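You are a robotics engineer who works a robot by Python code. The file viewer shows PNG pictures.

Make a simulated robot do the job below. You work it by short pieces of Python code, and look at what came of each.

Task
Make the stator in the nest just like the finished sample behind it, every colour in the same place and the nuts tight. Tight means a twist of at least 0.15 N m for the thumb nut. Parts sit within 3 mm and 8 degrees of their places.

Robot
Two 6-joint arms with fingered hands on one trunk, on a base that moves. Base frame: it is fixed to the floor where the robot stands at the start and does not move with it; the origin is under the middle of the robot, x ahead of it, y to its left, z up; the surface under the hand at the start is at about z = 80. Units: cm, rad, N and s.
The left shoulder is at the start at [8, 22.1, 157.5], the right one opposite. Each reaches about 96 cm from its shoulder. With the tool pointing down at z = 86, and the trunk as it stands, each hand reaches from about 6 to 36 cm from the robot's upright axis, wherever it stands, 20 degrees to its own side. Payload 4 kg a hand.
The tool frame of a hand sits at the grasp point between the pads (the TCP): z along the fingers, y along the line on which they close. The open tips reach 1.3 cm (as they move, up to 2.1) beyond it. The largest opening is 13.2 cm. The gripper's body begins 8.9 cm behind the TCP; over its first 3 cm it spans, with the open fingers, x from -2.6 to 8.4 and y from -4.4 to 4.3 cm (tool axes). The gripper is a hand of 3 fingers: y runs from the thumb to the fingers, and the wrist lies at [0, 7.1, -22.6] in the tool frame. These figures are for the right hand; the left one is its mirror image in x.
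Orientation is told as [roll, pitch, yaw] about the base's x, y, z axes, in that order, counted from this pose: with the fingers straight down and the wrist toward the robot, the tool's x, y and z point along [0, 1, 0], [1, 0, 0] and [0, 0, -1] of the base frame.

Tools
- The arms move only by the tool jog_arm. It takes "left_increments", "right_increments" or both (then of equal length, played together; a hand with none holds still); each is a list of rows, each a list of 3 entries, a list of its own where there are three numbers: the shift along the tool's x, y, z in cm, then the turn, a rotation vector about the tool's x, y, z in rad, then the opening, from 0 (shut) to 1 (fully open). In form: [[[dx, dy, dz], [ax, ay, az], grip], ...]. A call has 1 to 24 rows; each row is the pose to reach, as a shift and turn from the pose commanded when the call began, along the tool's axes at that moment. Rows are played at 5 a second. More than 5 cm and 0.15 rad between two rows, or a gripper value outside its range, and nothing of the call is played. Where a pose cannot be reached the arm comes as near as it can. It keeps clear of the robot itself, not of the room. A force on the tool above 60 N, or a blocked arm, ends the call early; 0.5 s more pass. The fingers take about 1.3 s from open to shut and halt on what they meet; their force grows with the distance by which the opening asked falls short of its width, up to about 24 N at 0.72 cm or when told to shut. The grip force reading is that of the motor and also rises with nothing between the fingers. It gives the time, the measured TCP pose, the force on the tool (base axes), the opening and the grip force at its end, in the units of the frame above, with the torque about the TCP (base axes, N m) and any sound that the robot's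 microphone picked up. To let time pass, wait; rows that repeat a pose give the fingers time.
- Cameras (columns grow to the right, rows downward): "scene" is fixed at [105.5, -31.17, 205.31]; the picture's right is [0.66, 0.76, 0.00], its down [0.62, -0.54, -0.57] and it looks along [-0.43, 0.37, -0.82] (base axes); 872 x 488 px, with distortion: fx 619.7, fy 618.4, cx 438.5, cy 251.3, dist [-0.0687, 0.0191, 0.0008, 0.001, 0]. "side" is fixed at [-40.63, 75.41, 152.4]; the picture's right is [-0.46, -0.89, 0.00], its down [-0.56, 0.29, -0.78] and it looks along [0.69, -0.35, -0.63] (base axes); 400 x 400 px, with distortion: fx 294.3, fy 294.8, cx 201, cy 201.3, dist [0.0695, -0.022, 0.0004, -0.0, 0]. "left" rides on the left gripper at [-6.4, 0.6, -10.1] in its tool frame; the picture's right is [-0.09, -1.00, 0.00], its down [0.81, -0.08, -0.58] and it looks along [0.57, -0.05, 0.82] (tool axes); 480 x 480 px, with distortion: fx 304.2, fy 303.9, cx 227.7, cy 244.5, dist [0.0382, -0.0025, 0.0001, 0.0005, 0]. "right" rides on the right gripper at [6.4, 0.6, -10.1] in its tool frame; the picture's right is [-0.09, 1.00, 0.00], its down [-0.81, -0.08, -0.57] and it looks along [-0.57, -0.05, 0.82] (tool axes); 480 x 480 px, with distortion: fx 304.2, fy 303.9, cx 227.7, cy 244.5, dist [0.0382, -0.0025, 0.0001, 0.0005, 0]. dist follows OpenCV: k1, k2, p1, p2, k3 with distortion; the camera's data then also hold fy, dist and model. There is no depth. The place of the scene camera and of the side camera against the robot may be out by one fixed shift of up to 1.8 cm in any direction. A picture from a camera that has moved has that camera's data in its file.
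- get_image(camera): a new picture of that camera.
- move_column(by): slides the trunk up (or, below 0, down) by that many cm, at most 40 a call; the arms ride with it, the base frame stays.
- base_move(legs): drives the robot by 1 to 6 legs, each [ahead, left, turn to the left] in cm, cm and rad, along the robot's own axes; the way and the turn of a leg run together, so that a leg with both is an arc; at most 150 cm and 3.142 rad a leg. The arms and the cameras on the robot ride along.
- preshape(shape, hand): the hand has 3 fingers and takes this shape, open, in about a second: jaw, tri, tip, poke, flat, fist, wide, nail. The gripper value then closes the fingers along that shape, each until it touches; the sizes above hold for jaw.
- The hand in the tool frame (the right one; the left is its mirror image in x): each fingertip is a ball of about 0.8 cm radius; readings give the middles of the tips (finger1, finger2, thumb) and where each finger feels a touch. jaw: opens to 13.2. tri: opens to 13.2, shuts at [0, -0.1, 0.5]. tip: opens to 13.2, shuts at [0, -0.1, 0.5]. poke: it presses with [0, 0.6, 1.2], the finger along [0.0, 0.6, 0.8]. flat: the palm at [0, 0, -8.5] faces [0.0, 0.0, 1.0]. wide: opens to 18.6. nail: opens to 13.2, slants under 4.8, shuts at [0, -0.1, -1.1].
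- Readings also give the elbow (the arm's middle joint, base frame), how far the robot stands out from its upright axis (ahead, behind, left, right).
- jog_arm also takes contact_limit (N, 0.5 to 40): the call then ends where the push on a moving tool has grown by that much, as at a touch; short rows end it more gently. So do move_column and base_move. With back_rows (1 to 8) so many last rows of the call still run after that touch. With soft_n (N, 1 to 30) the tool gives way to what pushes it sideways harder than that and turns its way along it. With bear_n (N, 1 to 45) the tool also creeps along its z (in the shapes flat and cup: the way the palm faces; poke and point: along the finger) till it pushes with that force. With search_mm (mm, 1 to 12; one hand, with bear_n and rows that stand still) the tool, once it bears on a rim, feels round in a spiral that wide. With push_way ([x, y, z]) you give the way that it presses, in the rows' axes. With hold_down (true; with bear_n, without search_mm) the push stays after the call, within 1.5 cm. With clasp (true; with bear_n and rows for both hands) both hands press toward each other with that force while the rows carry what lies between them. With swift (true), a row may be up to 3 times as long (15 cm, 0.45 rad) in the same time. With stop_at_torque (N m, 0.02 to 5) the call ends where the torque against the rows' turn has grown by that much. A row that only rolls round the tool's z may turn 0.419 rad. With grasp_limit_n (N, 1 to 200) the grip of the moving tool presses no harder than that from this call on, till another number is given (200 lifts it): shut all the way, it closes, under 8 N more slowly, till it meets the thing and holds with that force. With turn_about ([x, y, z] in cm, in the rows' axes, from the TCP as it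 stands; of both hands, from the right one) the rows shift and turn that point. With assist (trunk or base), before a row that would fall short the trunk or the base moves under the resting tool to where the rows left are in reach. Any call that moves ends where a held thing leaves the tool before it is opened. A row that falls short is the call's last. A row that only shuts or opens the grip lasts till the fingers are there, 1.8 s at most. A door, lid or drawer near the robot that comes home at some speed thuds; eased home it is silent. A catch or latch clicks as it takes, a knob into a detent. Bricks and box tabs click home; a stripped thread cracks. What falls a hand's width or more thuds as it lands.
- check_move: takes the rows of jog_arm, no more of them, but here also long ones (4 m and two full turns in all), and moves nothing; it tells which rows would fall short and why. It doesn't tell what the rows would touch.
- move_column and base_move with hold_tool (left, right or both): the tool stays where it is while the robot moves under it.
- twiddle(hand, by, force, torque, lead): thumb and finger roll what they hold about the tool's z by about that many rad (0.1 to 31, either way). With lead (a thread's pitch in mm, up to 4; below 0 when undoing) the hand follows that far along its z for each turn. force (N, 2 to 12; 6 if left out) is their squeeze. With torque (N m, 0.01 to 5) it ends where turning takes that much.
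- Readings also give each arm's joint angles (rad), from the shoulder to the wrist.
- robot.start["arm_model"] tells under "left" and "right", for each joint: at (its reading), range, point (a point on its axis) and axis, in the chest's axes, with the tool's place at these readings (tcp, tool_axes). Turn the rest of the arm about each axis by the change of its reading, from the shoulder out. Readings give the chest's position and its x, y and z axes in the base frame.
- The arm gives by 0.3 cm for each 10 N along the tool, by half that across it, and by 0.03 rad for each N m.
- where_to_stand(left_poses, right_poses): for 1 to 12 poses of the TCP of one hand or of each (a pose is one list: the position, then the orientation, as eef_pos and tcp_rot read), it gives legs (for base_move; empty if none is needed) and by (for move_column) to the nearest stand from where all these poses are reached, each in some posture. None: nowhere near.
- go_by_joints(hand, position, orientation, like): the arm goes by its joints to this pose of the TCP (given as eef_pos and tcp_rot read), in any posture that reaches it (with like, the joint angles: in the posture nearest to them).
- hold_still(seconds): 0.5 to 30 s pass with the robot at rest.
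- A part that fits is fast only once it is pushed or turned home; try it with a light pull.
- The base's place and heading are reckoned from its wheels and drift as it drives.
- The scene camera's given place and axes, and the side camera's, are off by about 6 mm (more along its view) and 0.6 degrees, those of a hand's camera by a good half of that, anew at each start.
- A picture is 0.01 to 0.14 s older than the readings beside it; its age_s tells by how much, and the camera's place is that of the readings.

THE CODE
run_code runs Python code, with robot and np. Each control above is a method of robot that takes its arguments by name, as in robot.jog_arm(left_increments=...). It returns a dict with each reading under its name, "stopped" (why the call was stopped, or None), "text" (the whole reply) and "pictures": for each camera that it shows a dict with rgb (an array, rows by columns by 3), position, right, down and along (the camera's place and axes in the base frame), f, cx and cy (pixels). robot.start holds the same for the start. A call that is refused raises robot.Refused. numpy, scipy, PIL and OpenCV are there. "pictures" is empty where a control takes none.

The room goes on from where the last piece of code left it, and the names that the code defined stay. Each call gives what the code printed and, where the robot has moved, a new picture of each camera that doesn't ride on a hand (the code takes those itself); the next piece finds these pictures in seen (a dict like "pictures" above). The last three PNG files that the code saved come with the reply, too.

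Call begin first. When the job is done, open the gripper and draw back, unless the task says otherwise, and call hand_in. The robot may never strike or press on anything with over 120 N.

Request:
begin()

```text
The code runs in /workdir/runs/start0.
t: 0.0
left_eef_pos: [44.19, 59.45, 98.64]
left_tcp_rot: [0.0, 0.0, -0.001]
left_wrist_force: [1.6, -0.5, 0.9]
left_moment: [0.03, -0.02, 0.02]
left_grip_width: 13.18
left_grip_force: 0.2
left_shape: jaw
left_fingertips: [[-1.17, 7.33, 0.52], [1.24, 7.39, 0.54], [-0.09, -7.51, 0.35]]
left_joint angles: [0.712, 0.552, 0.0, 0.951, -0.485, -2.016, -0.808]
left_elbow: [25.35, 36.94, 127.45]
right_eef_pos: [56.75, 1.64, 98.62]
right_tcp_rot: [-0.002, 0.002, -0.001]
right_wrist_force: [-0.6, -0.2, -0.6]
right_moment: [0.0, 0.01, -0.01]
right_grip_width: 13.2
right_grip_force: 0.0
right_shape: jaw
right_fingertips: [[1.15, 7.39, 0.46], [-1.27, 7.49, 0.57], [0.04, -7.45, 0.4]]
right_joint angles: [-0.401, 0.712, 0.0, 0.668, 0.283, -2.021, 0.44]
right_elbow: [33.12, -11.55, 131.59]
trunk travel left (down, up): [-82.7, 1.3]
robot x, y, heading: [0.34, -0.05, -0.002]
stands out: [70.3, 29.0, 65.0, 31.2]
chest position: [0.41, 0.26, 157.49]
chest axes: [[1.0, 0.0, -0.003], [0.0, 1.0, -0.0017], [0.003, 0.0017, 1.0]]
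at 0 s; pictures: scene, side
```

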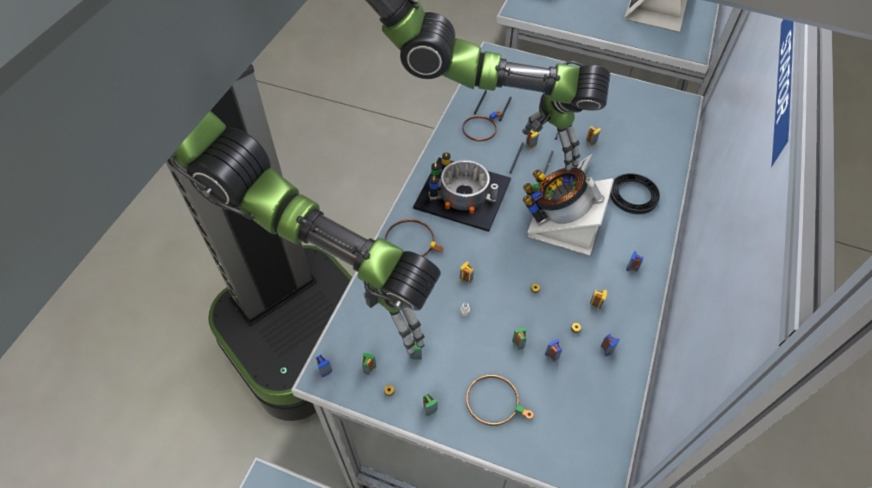

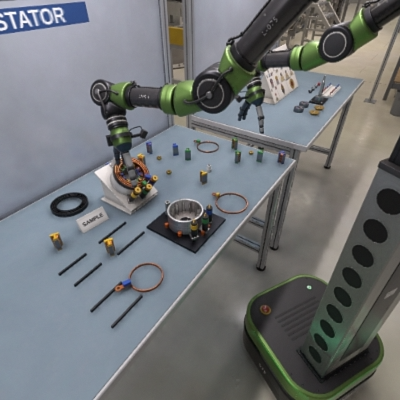

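```python
import cv2, json
from PIL import Image
print(robot.start.keys())
print(json.dumps(robot.start["arm_model"], default=str)[:3000])
P=robot.start["pictures"]
for k,v in P.items():
    print(k,{a:(b if a!='rgb' else b.shape) for a,b in v.items()})
def save(im,name,scale=1,box=None):
    if box is not None:
        im=im[box[1]:box[3],box[0]:box[2]]
    if scale!=1:
        im=cv2.resize(im,None,fx=scale,fy=scale,interpolation=cv2.INTER_CUBIC)
    Image.fromarray(im).save(name)
save(P['scene']['rgb'],'a.png',3,(280,60,720,460))
l=robot.get_image(camera='left'); r=robot.get_image(camera='right')
print(l.keys())
save(l['pictures']['left']['rgb'],'l.png',2)
save(r['pictures']['right']['rgb'],'r.png',2)
print({a:b for a,b in l['pictures']['left'].items() if a!='rgb'})
```

```text
dict_keys(['stopped', 'text', 't', 'left_eef_pos', 'left_tcp_rot', 'left_wrist_force', 'left_moment', 'left_grip_width', 'left_grip_force', 'left_shape', 'left_fingertips', 'left_joint angles', 'left_elbow', 'right_eef_pos', 'right_tcp_rot', 'right_wrist_force', 'right_moment', 'right_grip_width', 'right_grip_force', 'right_shape', 'right_fingertips', 'right_joint angles', 'right_elbow', 'trunk travel left (down, up)', 'robot x, y, heading', 'stands out', 'chest position', 'chest axes', 'pictures', 'arm_model'])
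{"left": {"at": [0.71227, 0.5524, 0.0, 0.95086, -0.48468, -2.0162, -0.80879], "range": [[-1.8675, 1.8675], [-1.15192, 2.16421], [0.0, 0.0], [0.03491, 2.56563], [-2.86234, 2.86234], [-2.00713, 2.00713], [-3.00197, 3.00197]], "point": [[7.49, 21.8, 10.43], [7.53, 21.82, 0.07], [12.02, 25.69, -9.48], [24.95, 36.84, -29.78], [33.04, 43.82, -34.27], [50.61, 58.98, -35.76], [46.14, 59.01, -41.15]], "axis": [[-0.003, -0.0017, 1.0], [0.6535, -0.7569, 0.0007], [0.0, 0.0, 0.0], [0.6535, -0.7569, 0.0007], [-0.7554, -0.6522, 0.0641], [0.5559, -0.6895, -0.4644], [0.6386, -0.0034, 0.7695]], "slides": [false, false, false, false, false, false, false], "tcp": [43.66, 59.07, -58.36], "tool_axes": [[0.0013, 1.0, 0.0034], [1.0, -0.0013, 0.0054], [0.0054, 0.0034, -1.0]]}, "right": {"at": [-0.4009, 0.71175, 0.0, 0.66864, 0.28205, -2.02039, 0.4393], "range": [[-1.8675, 1.8675], [-1.15192, 2.16421], [0.0, 0.0], [0.03491, 2.56563], [-2.86234, 2.86234], [-2.00713, 2.00713], [-3.00197, 3.00197]], "point": [[7.49, -22.36, 10.36], [7.53, -22.35, 0.0], [14.32, -19.46, -8.49], [32.8, -11.62, -25.82], [42.05, -7.7, -31.58], [63.09, 1.22, -35.9], [58.62, 1.23, -41.29]], "axis": [[0.003, 0.0017, -1.0], [0.3902, -0.9207, -0.0004], [0.0, 0.0, 0.0], [0.3902, -0.9207, -0.0004], [0.9047, 0.3835, -0.1858], [0.3272, -0.9044, -0.2738], [-0.6391, 0.0017, -0.7692]], "slides": [false, false, false, false, false, false, false], "tcp": [56.13, 1.27, -58.5], "tool_axes": [[0.0, 1.0, 0.0022], [1.0, 0.0, 0.0049], [0.0049, 0.0022, -1.0]]}}
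scene {'position': array([105.5 , -31.17, 205.31]), 'right': array([0.655 , 0.7556, 0.    ]), 'down': array([ 0.62  , -0.5375, -0.5716]), 'along': array([-0.4319,  0.3744, -0.8205]), 'f': 619.7, 'cx': 438.5, 'cy': 251.3, 'fy': 618.4, 'dist': array([-0.0687,  0.0191,  0.0008,  0.001 ,  0.    ]), 'model': 'radial', 'age_s': 0.032, 'rgb': (488, 872, 3)}
right {'position': array([ 57.46,   8.13, 108.81]), 'right': array([ 9.958e-01, -9.180e-02, -4.000e-04]), 'down': array([-0.0749, -0.8149,  0.5749]), 'along': array([-0.0531, -0.5724, -0.8182]), 'f': 304.2, 'cx': 227.7, 'cy': 244.5, 'fy': 303.9, 'dist': array([ 0.0382, -0.0025,  0.0001,  0.0005,  0.    ]), 'model': 'radial', 'age_s': 0.037, 'rgb': (480, 480, 3)}
left {'position': array([ 44.98,  52.98, 108.72]), 'right': array([-0.9958, -0.091 ,  0.0013]), 'down': array([-0.0736,  0.8145,  0.5755]), 'along': array([-0.0534,  0.5729, -0.8178]), 'f': 304.2, 'cx': 227.7, 'cy': 244.5, 'fy': 303.9, 'dist': array([ 0.0382, -0.0025,  0.0001,  0.0005,  0.    ]), 'model': 'radial', 'age_s': 0.034, 'rgb': (480, 480, 3)}
side {'position': array([-40.63,  75.41, 152.4 ]), 'right': array([-0.4561, -0.8899,  0.    ]), 'down': array([-0.559 ,  0.2865, -0.7781]), 'along': array([ 0.6924, -0.3549, -0.6282]), 'f': 294.3, 'cx': 201.0, 'cy': 201.3, 'fy': 294.8, 'dist': array([ 0.0695, -0.022 ,  0.0004, -0.    ,  0.    ]), 'model': 'radial', 'age_s': 0.039, 'rgb': (400, 400, 3)}
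dict_keys(['stopped', 'text', 'taken', 'pictures'])
{'position': array([ 44.98,  52.98, 108.72]), 'right': array([-0.9958, -0.091 ,  0.0013]), 'down': array([-0.0736,  0.8145,  0.5755]), 'along': array([-0.0534,  0.5729, -0.8178]), 'f': 304.2, 'cx': 227.7, 'cy': 244.5, 'fy': 303.9, 'dist': array([ 0.0382, -0.0025,  0.0001,  0.0005,  0.    ]), 'model': 'radial', 'age_s': 0.034}
at 0 s; pictures: a.png, l.png, r.png
```

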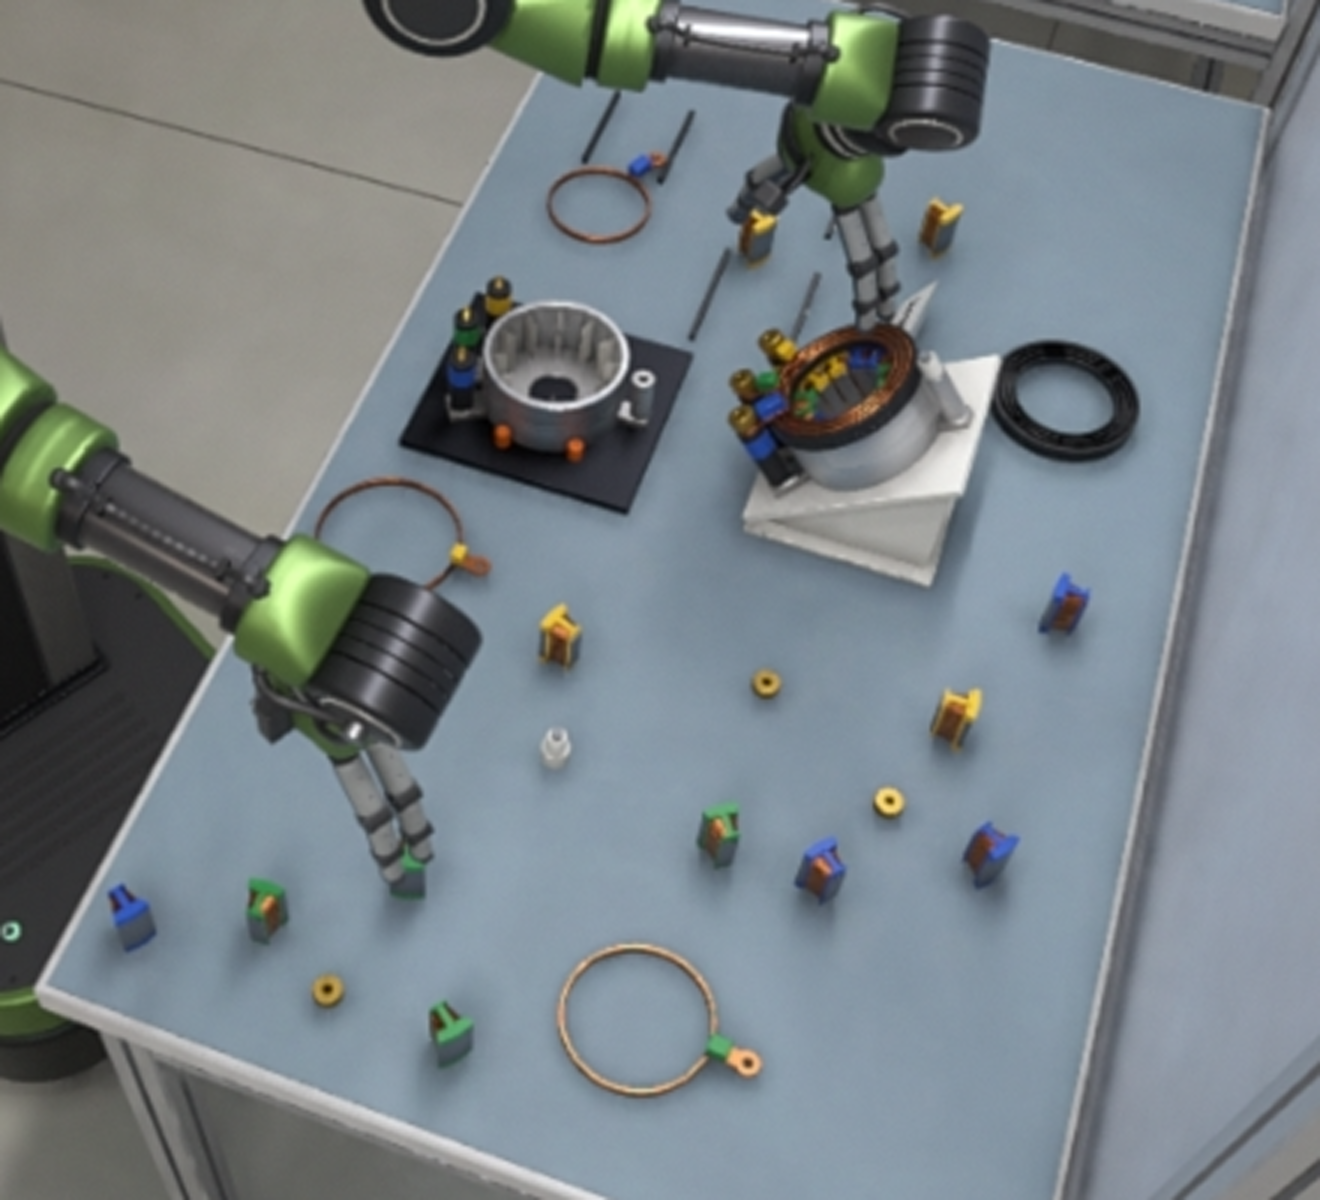

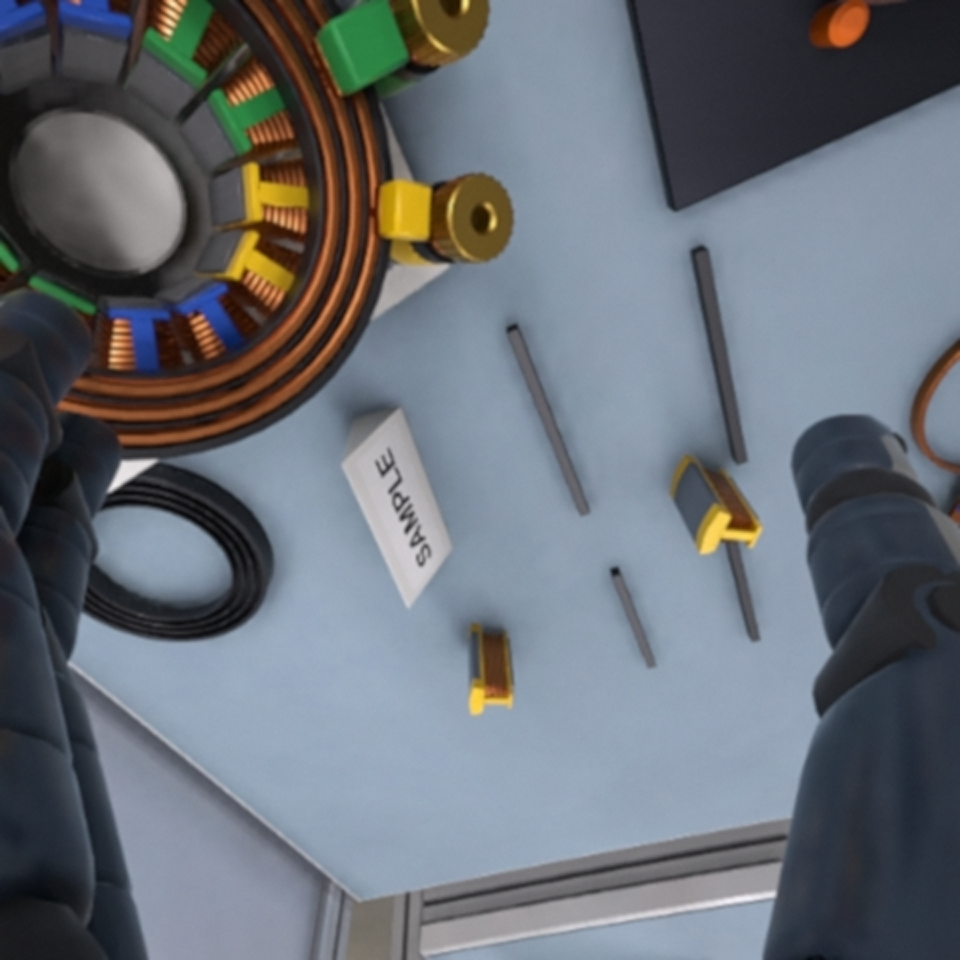

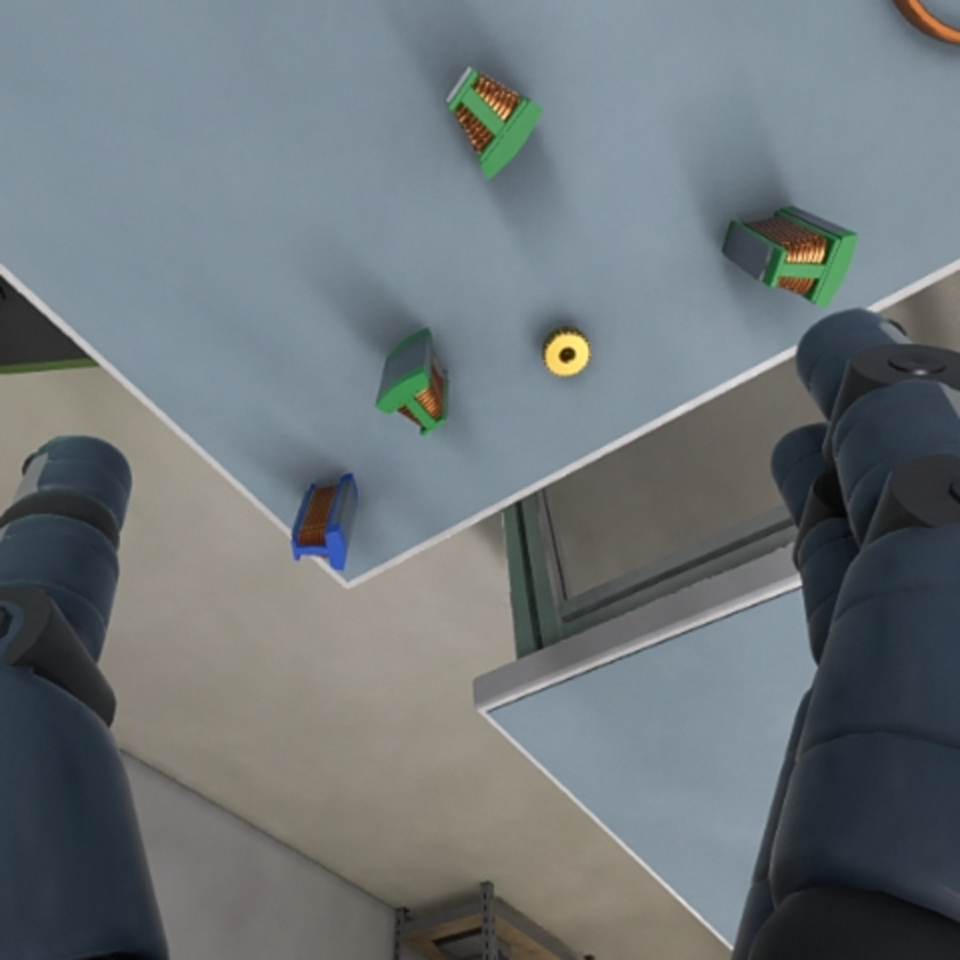

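```python
from scipy.spatial.transform import Rotation as Rot
def ray(c,u,v):
    K=np.array([[c['f'],0,c['cx']],[0,c.get('fy',c['f']),c['cy']],[0,0,1]])
    p=cv2.undistortPoints(np.array([[[u,v]]],float),K,np.array(c['dist'],float))[0,0]
    d=p[0]*np.array(c['right'])+p[1]*np.array(c['down'])+np.array(c['along'])
    return np.array(c['position'],float),d/np.linalg.norm(d)
def onz(c,u,v,z):
    o,d=ray(c,u,v); return o+d*(z-o[2])/d[2]
def proj(c,X):
    X=np.atleast_2d(np.array(X,float))
    Rm=np.array([c['right'],c['down'],c['along']])
    Y=(X-c['position'])@Rm.T
    x=Y[:,0]/Y[:,2]; y=Y[:,1]/Y[:,2]
    k1,k2,p1,p2,k3=c['dist']; r2=x*x+y*y
    rad=1+k1*r2+k2*r2*r2+k3*r2**3
    xd=x*rad+2*p1*x*y+p2*(r2+2*x*x); yd=y*rad+p1*(r2+2*y*y)+2*p2*x*y
    return np.stack([c['f']*xd+c['cx'],c.get('fy',c['f'])*yd+c['cy']],1)
def tri(obs):
    A=np.zeros((3,3));b=np.zeros(3)
    for c,u,v in obs:
        o,d=ray(c,u,v); M=np.eye(3)-np.outer(d,d); A+=M;b+=M@o
    X=np.linalg.solve(A,b)
    return X,[np.round(proj(c,X)[0]-[u,v],1) for c,u,v in obs]
np.set_printoptions(precision=2,suppress=True,linewidth=160)
S=P['scene']
def a2s(u,v): return 280+(u+.5)/3-.5,60+(v+.5)/3-.5
for n,(u,v,z) in dict(nest=(556,355,86),sample=(847,385,92),carrier=(1065,400,81),ringB=(598,205,80),ringY=(390,535,80),ringG=(637,1020,80),nut1=(766,684,81),nut2=(889,802,81),nut3=(328,991,81),white=(555,748,81),
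   y1=(757,240,82),y2=(940,228,82),y3=(560,640,82),y4=(955,718,82),b1=(1063,605,82),b2=(990,853,82),b3=(820,870,82),b4=(131,917,82),g1=(719,835,82),g2=(408,875,82),g3=(266,910,82),g4=(450,1035,82),
   c1=(40,988,80),c2=(1268,108,80),e1=(540,75,80),e2=(1060,1190,80),p1=(402,440,81),p2=(627,510,81),p3=(692,354,81)).items():
    print(n,onz(S,*a2s(u,v),z))
save(P['side']['rgb'],'a.png',4,(30,110,310,350))
```

```text
nest [29.82 43.42 86.  ]
sample [51.26 55.2  92.  ]
carrier [59.73 76.92 81.  ]
ringB [14.46 63.14 80.  ]
ringY [31.74 23.22 80.  ]
ringG [75.96  9.43 80.  ]
nut1 [62.82 35.86 81.  ]
nut2 [76.2  35.35 81.  ]
nut3 [60.33 -5.92 81.  ]
white [56.23 19.49 81.  ]
y1 [28.94 69.66 82.  ]
y2 [39.02 83.88 82.  ]
y3 [49.65 25.97 82.  ]
y4 [74.89 44.13 82.  ]
b1 [73.7 58.8 82. ]
b2 [84.21 37.28 82.  ]
b3 [76.88 26.81 82.  ]
b4 [ 47.01 -13.37  82.  ]
g1 [70.01 23.26 82.  ]
g2 [57.47  3.86 82.  ]
g3 [52.92 -5.66 82.  ]
g4 [68.74 -1.74 82.  ]
c1 [ 46.34 -21.25  80.  ]
c2 [ 48.37 124.68  80.  ]
e1 [-3.22 71.61 80.  ]
e2 [103.55  22.55  80.  ]
p1 [25.18 29.99 81.  ]
p2 [43.3 39.4 81. ]
p3 [34.48 55.79 81.  ]
at 0 s; pictures: a.png
```

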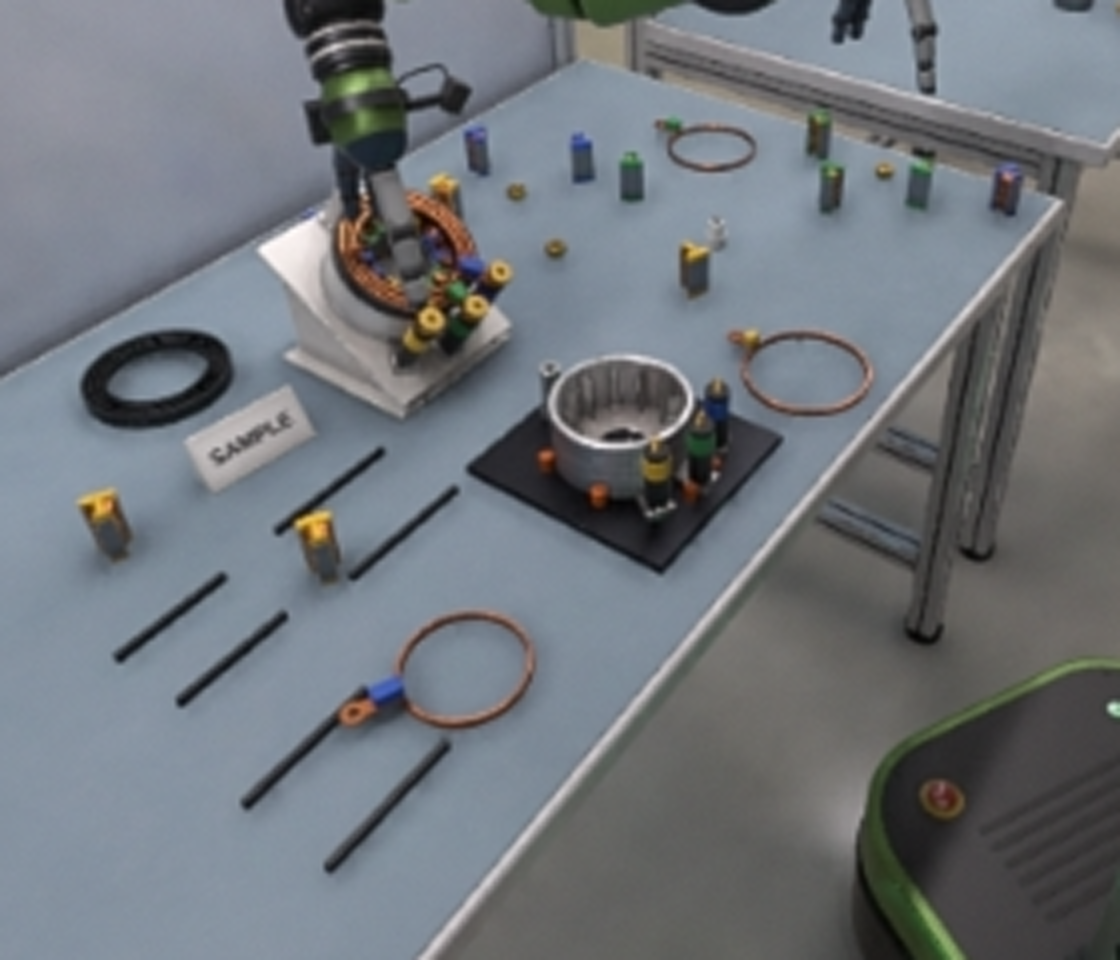

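```python
import time
R0=np.array([[0,1,0],[1,0,0],[0,0,-1.]]).T
def rpy2R(r): return Rot.from_euler('xyz',r).as_matrix()@R0
def R2rpy(R): return Rot.from_matrix(R@R0.T).as_euler('xyz')
def Rz(a): return Rot.from_rotvec([0,0,a]).as_matrix()
def Rv(v): return Rot.from_rotvec(v).as_matrix()
AM=robot.start['arm_model']
def _rot(ax,a):
    K=np.array([[0,-ax[2],ax[1]],[ax[2],0,-ax[0]],[-ax[1],ax[0],0]])
    return np.eye(3)+np.sin(a)*K+(1-np.cos(a))*K@K
MM={}
for h in ('left','right'):
    m=AM[h]; ax=np.array(m['axis'],float); n=np.linalg.norm(ax,axis=1); n[n==0]=1
    MM[h]=dict(at=np.array(m['at']),pt=np.array(m['point']),ax=ax/n[:,None],tcp=np.array(m['tcp']),R=Rot.from_matrix(np.array(m['tool_axes']).T).as_matrix(),rng=np.array(m['range']))
JI=[0,1,3,4,5,6]
def fk(h,q,full=False):
    m=MM[h]; R=np.eye(3); t=np.zeros(3); pts=[];axs=[]
    for i in JI:
        pts.append(R@m['pt'][i]+t); axs.append(R@m['ax'][i])
        Ri=_rot(m['ax'][i],q[i]-m['at'][i]); ti=m['pt'][i]-Ri@m['pt'][i]
        t=R@ti+t; R=R@Ri
    p=R@m['tcp']+t; Rt=R@m['R']
    return (p,Rt,np.array(pts),np.array(axs)) if full else (p,Rt)
def ik(h,p,R,q0,iters=60):
    # p,R in chest axes
    q=np.array(q0,float); m=MM[h]
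    for it in range(iters):
        pp,Rt,pts,axs=fk(h,q,True)
        e=np.r_[p-pp,20*Rot.from_matrix(R@Rt.T).as_rotvec()]
        if np.linalg.norm(e)<0.02: break
        J=np.vstack([np.cross(axs,pp-pts).T,20*axs.T])
        dq=np.linalg.solve(J.T@J+1.0*np.eye(6),J.T@e)
        s=np.max(np.abs(dq)); 
        if s>0.3: dq*=0.3/s
        q[JI]+=dq
        q=np.clip(q,m['rng'][:,0],m['rng'][:,1])
    return q,np.linalg.norm(e)
ST=dict(robot.start)
for h in ('left','right'):
    p,R=fk(h,ST[h+'_joint angles']); CA=np.array(ST['chest axes']).T
    print(CA@p+ST['chest position'],ST[h+'_eef_pos'],R2rpy(CA@R))
# reach map for right arm: tool down at z=88, for different chest heights
for dz in (0,15,30):
  print('chest down',dz)
  for (x,y) in [(35,-10),(45,-10),(55,-10),(65,-10),(75,-10)]:
    row=''
    for yaw in np.arange(-180,180,20):
        best=None
        for q0 in ([0,0.7,0,0.7,0,-1.5,0],[0,0.7,0,0.7,0,-0.5,2.5],[0,0.7,0,0.7,0,-0.5,-2.5],[0,.7,0,.7,1,-1.3,1.5],[0,.7,0,.7,-1,-1.3,-1.5]):
            q,e=ik('right',np.array([x,y,88-157.5+dz]),Rz(np.radians(yaw))@R0,q0,40)
            if e<0.1: best=q;break
        row+=' %5s'%('%.1f'%best[5] if best is not None else '-')
    print((x,y),row)
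```

```text
[43.89 59.22 98.88] [44.19, 59.45, 98.64] [ 0. -0. -0.]
[56.34  1.44 98.82] [56.75, 1.64, 98.62] [ 0. -0. -0.]
chest down 0
(35, -10)   -0.8  -0.7  -0.7  -0.9  -1.2  -1.4  -1.7  -1.8  -2.0     -     -     -     -  -1.9  -1.7  -1.5  -1.3  -1.0
(45, -10)   -0.8     -  -0.8  -1.0  -1.2  -1.5  -1.7  -1.8  -1.9  -2.0     -  -2.0  -1.9  -1.8  -1.6  -1.4  -1.2  -1.0
(55, -10)   -0.7  -0.7  -0.8  -1.0  -1.2  -1.4  -1.5  -1.6     -     -     -     -  -1.6  -1.6  -1.5  -1.3  -1.1  -0.9
(65, -10)   -0.5  -0.5  -0.6  -0.8     -     -     -     -     -     -     -     -     -     -     -     -  -0.8  -0.7
(75, -10)      -     -     -     -     -     -     -     -     -     -     -     -     -     -     -     -     -     -
chest down 15
(35, -10)   -1.2     -  -1.1  -1.3  -1.5  -1.8  -2.0     -     -     -     -     -     -     -     -  -1.9  -1.6  -1.4
(45, -10)   -1.2     -  -1.2  -1.4  -1.6  -1.8  -2.0     -     -     -     -     -     -     -  -2.0  -1.8  -1.5  -1.3
(55, -10)   -1.2     -  -1.2  -1.4  -1.6  -1.8  -2.0     -     -     -     -     -     -     -  -1.8  -1.6  -1.4  -1.3
(65, -10)   -1.0  -1.0  -1.1  -1.3  -1.5  -1.6  -1.8  -1.9     -     -     -     -  -1.9  -1.8  -1.7  -1.5  -1.3  -1.1
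(75, -10)   -0.8  -0.8  -0.9  -1.0     -     -     -     -     -     -     -     -     -     -     -     -  -1.0  -0.9
chest down 30
(35, -10)   -1.7     -  -1.7  -1.8  -1.9     -     -     -     -     -     -     -     -     -     -     -  -2.0  -1.8
(45, -10)   -1.7     -  -1.7  -1.8  -1.9     -     -     -     -     -     -     -     -     -     -     -  -1.9  -1.8
(55, -10)   -1.6     -  -1.6  -1.7  -1.9     -     -     -     -     -     -     -     -     -     -  -2.0  -1.8  -1.7
(65, -10)   -1.4  -1.4  -1.5  -1.6  -1.8  -1.9     -     -     -     -     -     -     -     -  -2.0  -1.8  -1.6  -1.5
(75, -10)   -1.2  -1.2  -1.3  -1.4  -1.6  -1.7     -     -     -     -     -     -     -     -  -1.7  -1.6  -1.4  -1.3
at 0 s; pictures: none, as the robot has not moved
```

```python
import pickle
GR={'left':1.0,'right':1.0}
def upd(r):
    global ST
    for k,v in r.items():
        if k not in ('pictures',): ST[k]=v
    return r
def pose(h): return np.array(ST[h+'_eef_pos'],float), rpy2R(ST[h+'_tcp_rot'])
def brief(h,r=None):
    print(h,'pos',np.array(ST[h+'_eef_pos']),'rot',np.round(np.degrees(ST[h+'_tcp_rot']),1),'F',ST[h+'_wrist_force'],'M',ST[h+'_moment'],'w',ST[h+'_grip_width'],'gf',ST[h+'_grip_force'],'q',np.array(ST[h+'_joint angles']),'stopped',ST['stopped'])
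def mkrows(h,way,step=4.0,astep=0.13,grip=None):
    p0,Ra=pose(h); g=GR[h] if grip is None else grip
    rows=[]; pp,Rp=p0,Ra
    for (p,R) in way:
        p=np.array(p,float); R=Rp if R is None else R
        rv=Rot.from_matrix(Rp.T@R).as_rotvec()
        n=max(1,int(np.ceil(max(np.linalg.norm(p-pp)/step,np.linalg.norm(rv)/astep))))
        for i in range(1,n+1):
            rows.append((pp+(p-pp)*i/n,Rp@Rv(rv*i/n),g))
        pp,Rp=p,R
    return rows
def rel(p0,Ra,rows):
    return [[(Ra.T@(p-p0)).tolist(),Rot.from_matrix(Ra.T@R).as_rotvec().tolist(),float(g)] for p,R,g in rows]
def play(h,rows,**kw):
    p0,Ra=pose(h)
    while rows:
        ch,rows=rows[:22],rows[22:]
        r=upd(robot.jog_arm(**{h+'_increments':rel(p0,Ra,ch)},**kw))
        GR[h]=ch[-1][2]
        if r['stopped']: print('STOP:',r['stopped']); break
        p0,Ra=ch[-1][0],ch[-1][1]
    return r
def check(h,rows):
    p0,Ra=pose(h)
    if len(rows)>24:
        idx=np.linspace(0,len(rows)-1,24).round().astype(int); rows=[rows[i] for i in idx]
    return robot.check_move(**{h+'_increments':rel(p0,Ra,rows)})
def move(h,p,R=None,via=(),step=4.0,astep=0.13,grip=None,**kw):
    rows=mkrows(h,list(via)+[(p,R)],step,astep,grip)
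    r=play(h,rows,**kw)
    pe,Re=pose(h); e=np.linalg.norm(pe-rows[-1][0]); ea=np.linalg.norm(Rot.from_matrix(Re.T@rows[-1][1]).as_rotvec())
    if (e>0.4 or ea>0.03) and not r['stopped']: print('SHORT',round(e,2),round(ea,3),r['text'][-400:])
    return r
def down(yawdeg): return Rz(np.radians(yawdeg))@R0
PICS=[]
def snap(h,name=None,scale=2,box=None):
    c=robot.get_image(camera=h)['pictures'][h]
    c=dict(c); c['cam']=h
    if h in('left','right'): c['tp'],c['tR']=pose(h)
    c['base']=list(ST['robot x, y, heading']); c['id']=len(PICS); PICS.append(c)
    if name: save(c['rgb'],name,scale,box)
    return c
CAMP={'left':np.array([-6.4,0.6,-10.1]),'right':np.array([6.4,0.6,-10.1])}
CAMA={'left':np.array([0.57,-0.05,0.82]),'right':np.array([-0.57,-0.05,0.82])}
def lookpose(h,target,dist,R):
    return np.array(target)-R@(CAMA[h]*dist+CAMP[h])
p,R=pose('left')
tgt=lookpose('left',[51,55,92],28,down(-62)); print(tgt)
rows=mkrows('left',[(p+[-2,0,8],None),(tgt,down(-62))])
print(check('left',rows)['text'])
```

```text
[ 42.93  49.81 104.86]
left hand would fall short: row 1, 2, 3, 4, 5, 6, 7, 8, 9 (row 1: joint 5 at its end (1 is at the shoulder); short by 2.8 cm and 0.0 rad; another posture of the arm reaches the last pose; with assist the robot looks for a place from which the rows are in reach)
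left fingertips at the last pose, as now bent (base frame): [[45.3, 42.5, 104.5], [47.4, 43.7, 104.5], [39.3, 56.2, 104.6]]
at 0 s; pictures: scene, side
```

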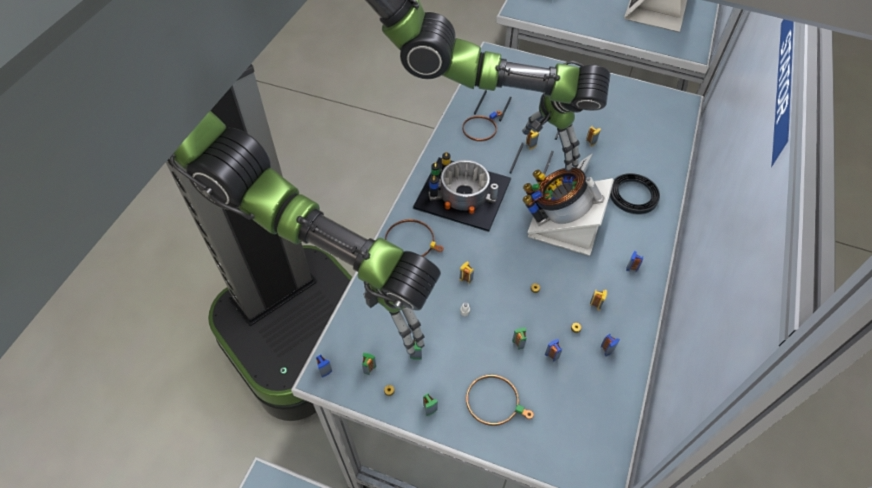

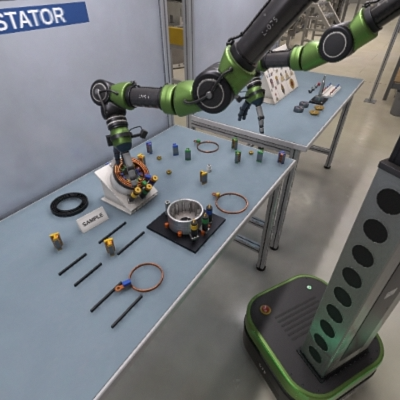

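```python
def tochest(p,R,dz=0):
    CA=Rot.from_matrix(np.array(ST['chest axes']).T).as_matrix(); cp=np.array(ST['chest position'])+[0,0,dz]
    return CA.T@(np.array(p)-cp),CA.T@R
def sim(h,rows,q=None,dz=0,verbose=True):
    q=np.array(ST[h+'_joint angles']) if q is None else q; es=[];qs=[]
    for p,R,g in rows:
        q,e=ik(h,*tochest(p,R,dz),q,30); es.append(e);qs.append(q)
    qs=np.array(qs)
    if verbose: print('maxerr %.2f at %d/%d'%(max(es),int(np.argmax(es)),len(es)),'qend',q,'q6 min %.2f'%qs[:,5].min())
    return max(es),qs
p,R=pose('left')
Rt=Rv([0,-0.2,0])  # lean
for yaw in (-62,-75,-90):
  tgt=lookpose('left',[51,55,92],28,down(yaw))
  rows=mkrows('left',[(p+[0,0,6],Rv([0,-0.25,0])@down(0)),(tgt,Rv([0,-0.1,0])@down(yaw)),(tgt,down(yaw))])
  sim('left',rows)
```

```text
maxerr 2.30 at 1/12 qend [ 0.51  0.17  0.    1.69 -0.72 -1.78 -1.78] q6 min -2.01
maxerr 2.30 at 1/14 qend [ 0.57  0.13  0.    1.74 -0.66 -1.61 -2.  ] q6 min -2.01
maxerr 2.30 at 1/16 qend [ 0.64  0.12  0.    1.76 -0.55 -1.44 -2.26] q6 min -2.01
at 0 s; pictures: none, as the robot has not moved
```

```python
for lean in ([0,-0.25,0],[0,0.25,0],[0.25,0,0],[-0.25,0,0],[0.2,-0.2,0]):
  rows=mkrows('left',[(p+[0,0,6],Rv(lean)@down(0))])
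  e,qs=sim('left',rows); 
print(ik('left',*tochest(p,R),ST['left_joint angles']))
```

```text
maxerr 2.30 at 1/2 qend [ 0.78  0.42  0.    1.36 -0.36 -2.01 -0.91] q6 min -2.01
maxerr 5.83 at 1/2 qend [ 0.65  0.73  0.    0.75 -0.65 -2.01 -0.84] q6 min -2.01
maxerr 3.16 at 1/2 qend [ 0.63  0.44  0.    1.28 -0.67 -2.01 -0.78] q6 min -2.01
maxerr 5.41 at 1/2 qend [ 0.78  0.7   0.    0.86 -0.4  -2.01 -1.  ] q6 min -2.01
maxerr 1.02 at 1/3 qend [ 0.7   0.35  0.    1.45 -0.51 -2.01 -0.81] q6 min -2.01
(array([ 0.71,  0.57,  0.  ,  0.91, -0.48, -2.  , -0.8 ]), np.float64(0.01781837720484108))
at 0 s; pictures: none, as the robot has not moved
```

```python
yaw=-62
tgt=lookpose('left',[51,55,92],28,down(yaw))
rows=mkrows('left',[(p+[-5,-3,4],Rv([0.15,-0.2,0])@down(-10)),(tgt+[-2,0,0],Rv([0.1,-0.1,0])@down(yaw)),(tgt,down(yaw))],step=3)
e,qs=sim('left',rows)
if e<0.5:
    play('left',rows); brief('left'); c=snap('left','l.png')
```

```text
maxerr 0.53 at 0/13 qend [ 0.51  0.17  0.    1.69 -0.72 -1.78 -1.78] q6 min -2.01
at 0 s; pictures: none, as the robot has not moved
```

```python
r=play('left',rows); print(r['text']); brief('left'); c=snap('left','l.png')
```

```text
t: 0.9
left_eef_pos: [43.97, 59.24, 98.74]
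left_tcp_rot: [0.011, -0.011, -0.009]
left_wrist_force: [0.9, 0.1, 0.6]
left_moment: [0.01, 0.02, -0.02]
left_grip_width: 13.18
left_grip_force: 0.2
left_shape: jaw
left_fingertips: [[-1.17, 7.33, 0.52], [1.24, 7.39, 0.54], [-0.09, -7.51, 0.35]]
left_joint angles: [0.712, 0.532, 0.0, 0.99, -0.492, -2.018, -0.819]
left_elbow: [24.9, 36.92, 127.13]
left hand out of reach, approached as far as the arm can: row 1 (row 1: joint 5 at its end (1 is at the shoulder); short by 2.2 cm and 0.087 rad)
right_eef_pos: [56.78, 1.61, 98.61]
right_tcp_rot: [-0.002, 0.002, -0.001]
right_wrist_force: [-0.2, 0.0, 1.2]
right_moment: [0.02, 0.04, 0.01]
right_grip_width: 13.2
right_grip_force: 0.1
right_shape: jaw
right_fingertips: [[1.15, 7.39, 0.46], [-1.27, 7.49, 0.57], [0.04, -7.45, 0.4]]
right_joint angles: [-0.4, 0.716, 0.0, 0.66, 0.281, -2.018, 0.438]
right_elbow: [33.3, -11.34, 131.42]
left joints allow a turn about the tool's z of: [2.094, 0.0]
trunk travel left (down, up): [-82.7, 1.3]
robot x, y, heading: [0.34, -0.05, -0.002]
stands out: [70.3, 29.0, 64.7, 31.2]
chest position: [0.4, 0.26, 157.49]
chest axes: [[1.0, 0.0, -0.0029], [0.0, 1.0, -0.0016], [0.0029, 0.0016, 1.0]]
left pos [43.97 59.24 98.74] rot [ 0.6 -0.6 -0.5] F [0.9, 0.1, 0.6] M [0.01, 0.02, -0.02] w 13.18 gf 0.2 q [ 0.71  0.53  0.    0.99 -0.49 -2.02 -0.82] stopped None
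at 1 s; pictures: scene, side, l.png
```

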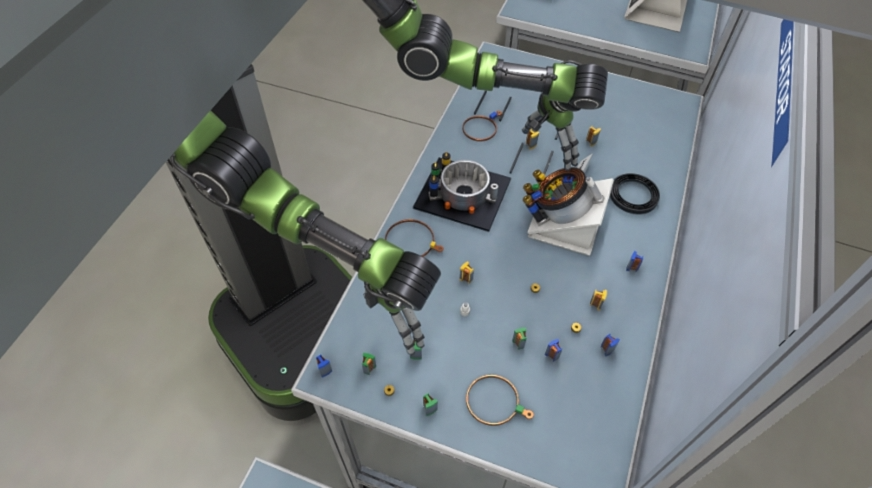

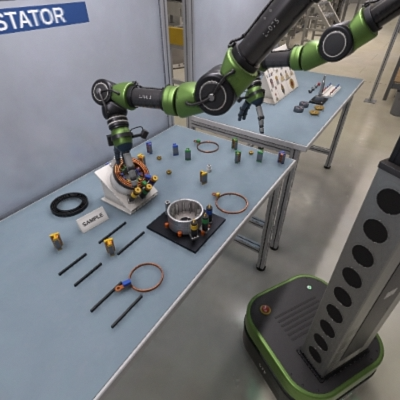

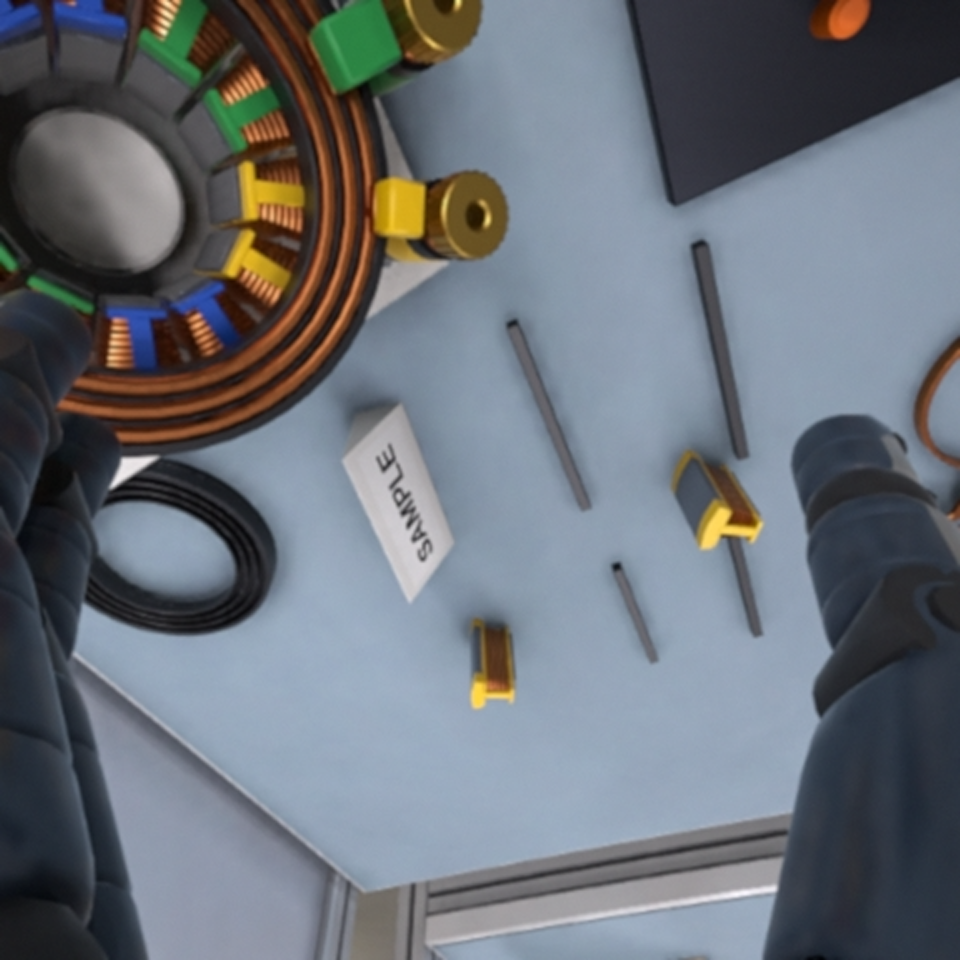

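```python
def fromchest(p,R):
    CA=Rot.from_matrix(np.array(ST['chest axes']).T).as_matrix()
    return CA@p+np.array(ST['chest position']),CA@R
def jrows(h,p,R,qt=None,step=4.0,astep=0.13,grip=None):
    q0=np.array(ST[h+'_joint angles']); g=GR[h] if grip is None else grip
    if qt is None:
        e,qs=sim(h,mkrows(h,[(p,R)]),verbose=False); qt=qs[-1]
    qt,e=ik(h,*tochest(p,R),qt)
    if e>0.1: print('target unreachable',e)
    pm,Rm=pose(h); pa,Ra=fromchest(*fk(h,q0)); d0=pm-pa; r0=Rot.from_matrix(Rm@Ra.T).as_rotvec()
    N=300; path=[]
    for s in np.linspace(0,1,N+1):
        a,B=fromchest(*fk(h,q0+(qt-q0)*s)); path.append((a+d0*(1-s),Rv(r0*(1-s))@B))
    path[-1]=(np.array(p,float),R)
    rows=[];last=path[0]
    for i in range(1,N+1):
        nx=path[min(i+1,N)]
        if i==N or np.linalg.norm(nx[0]-last[0])>step or np.linalg.norm(Rot.from_matrix(last[1].T@nx[1]).as_rotvec())>astep:
            rows.append((path[i][0],path[i][1],g)); last=path[i]
    return rows
rows=jrows('left',tgt,down(yaw))
for p_,R_,g in rows: print(p_,np.degrees(R2rpy(R_)))
print(check('left',rows)['text'])
```

```text
[44.62 58.14 99.04] [ 0.26 -2.19 -7.68]
[45.06 56.98 99.45] [  0.17  -3.36 -14.91]
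[45.29 55.8  99.98] [  0.25  -4.09 -22.2 ]
[ 45.3   54.62 100.62] [  0.44  -4.37 -29.5 ]
[ 45.12  53.46 101.36] [  0.63  -4.18 -36.78]
[ 44.72  52.32 102.23] [  0.74  -3.51 -44.19]
[ 44.13  51.24 103.21] [  0.65  -2.38 -51.5 ]
[ 43.36  50.24 104.3 ] [  0.29  -0.85 -58.67]
[ 42.93  49.81 104.86] [  0.   0. -62.]
every row is in reach
left fingertips at the last pose, as now bent (base frame): [[45.3, 42.6, 104.4], [47.4, 43.8, 104.4], [39.4, 56.4, 104.5]]
at 1 s; pictures: scene, side
```

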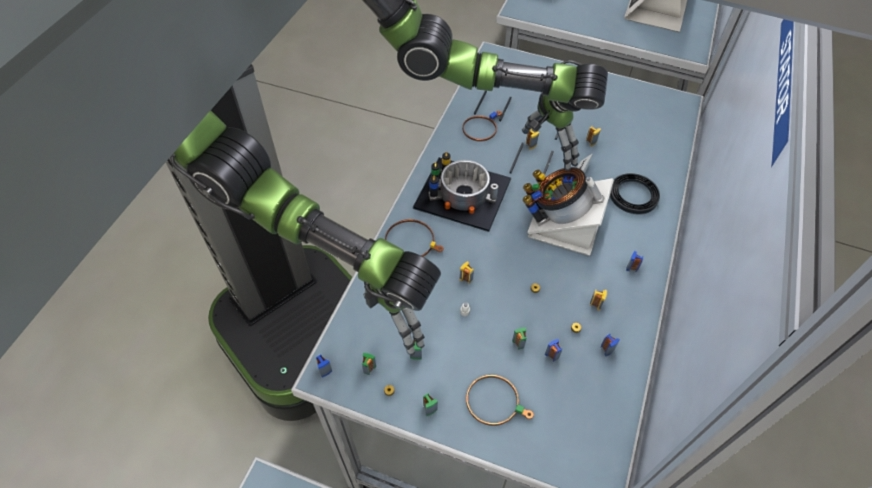

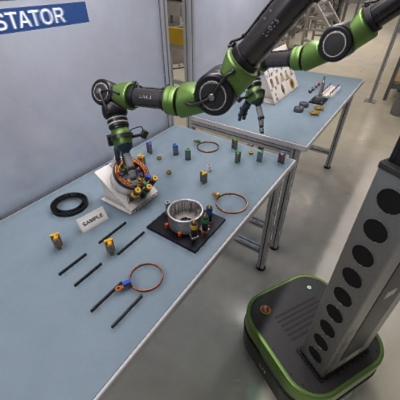

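```python
print(tri([(c,239.5,107.5),(S,*a2s(772,341)),(P['side'],30+432/4,110+318/4)]))
print(tri([(S,*a2s(928,358)),(P['side'],30+372/4,110+195/4)]))
r=play('left',rows,contact_limit=5); brief('left'); c=snap('left','l.png')
```

```text
(array([43.45, 56.44, 90.1 ]), [array([ 5.1, -2.1]), array([ 4. , -0.9]), array([2.1, 0.6])])
(array([55.76, 58.16, 96.79]), [array([-0.9,  0.4]), array([-0.6, -0.2])])
left pos [ 42.99  49.85 104.96] rot [ -0.2  -0.1 -62. ] F [-0.2, 0.2, 0.5] M [-0.02, 0.0, -0.02] w 13.18 gf 0.0 q [ 0.51  0.16  0.    1.71 -0.72 -1.78 -1.79] stopped None
at 7 s; pictures: scene, side, l.png
```

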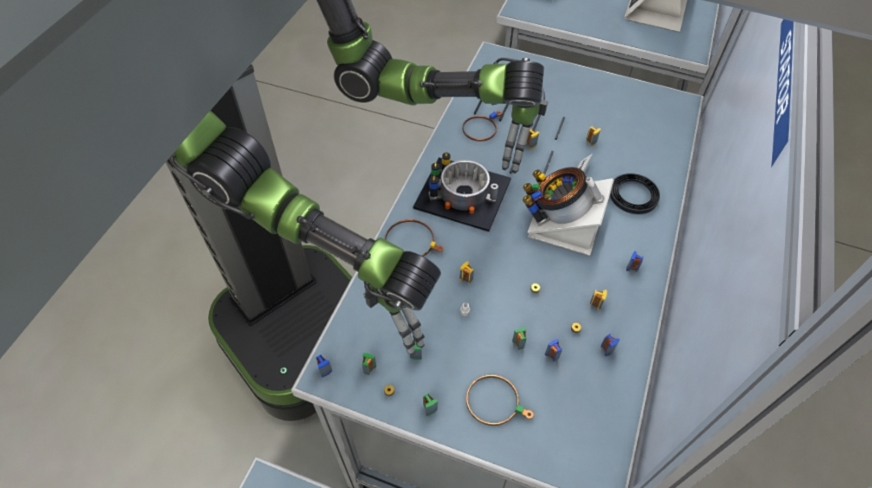

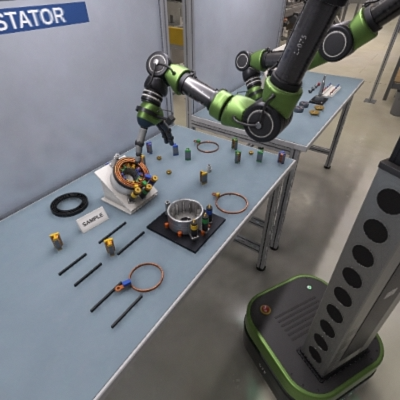

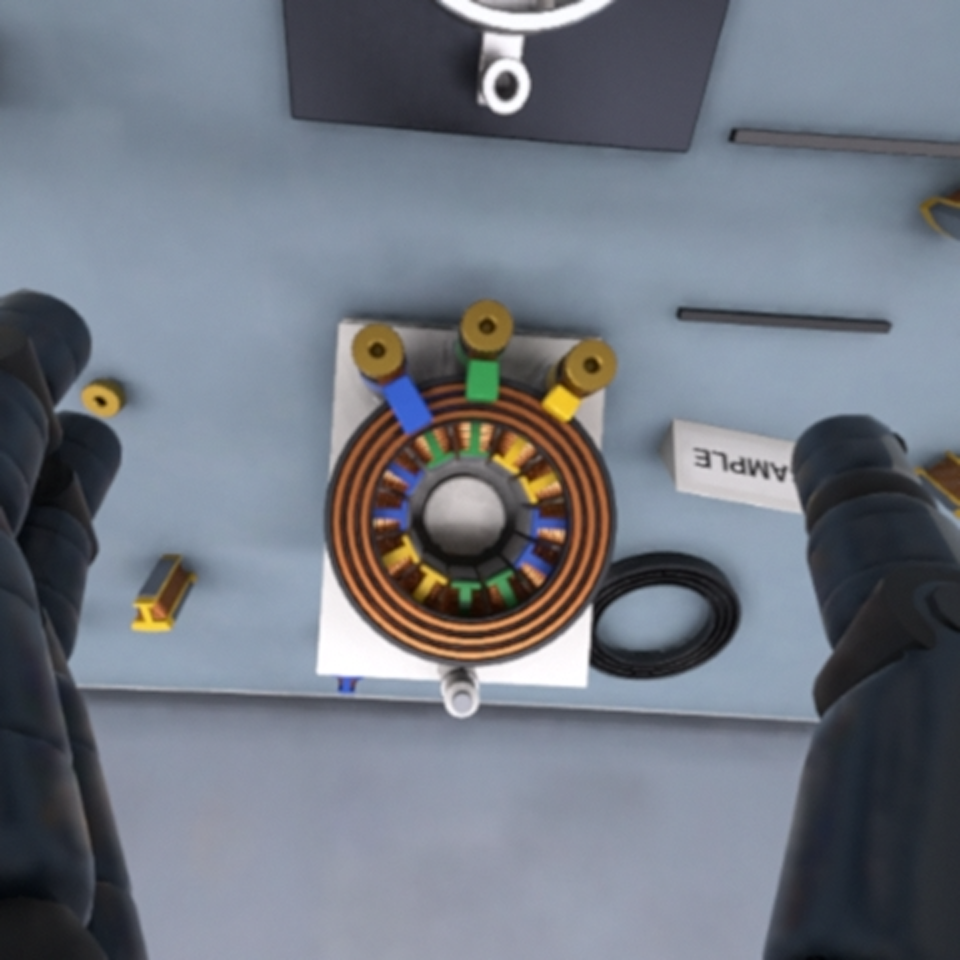

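```python
c1=c
print(onz(c,236,260,93))
tgt=lookpose('left',[50.3,53.6,93],19.5,down(-62)); print(tgt)
move('left',tgt,down(-62),contact_limit=5); brief('left'); c2=snap('left','l.png',4,(110,110,360,410))
```

```text
[51.5 56.2 93. ]
[46.31 51.06 98.89]
left pos [46.21 50.91 98.82] rot [ -0.3  -0.1 -62. ] F [-0.4, 0.0, 0.3] M [0.0, 0.0, -0.02] w 13.18 gf 0.2 q [ 0.5   0.24  0.    1.43 -0.7  -1.64 -1.65] stopped None
at 10 s; pictures: scene, side, l.png
```

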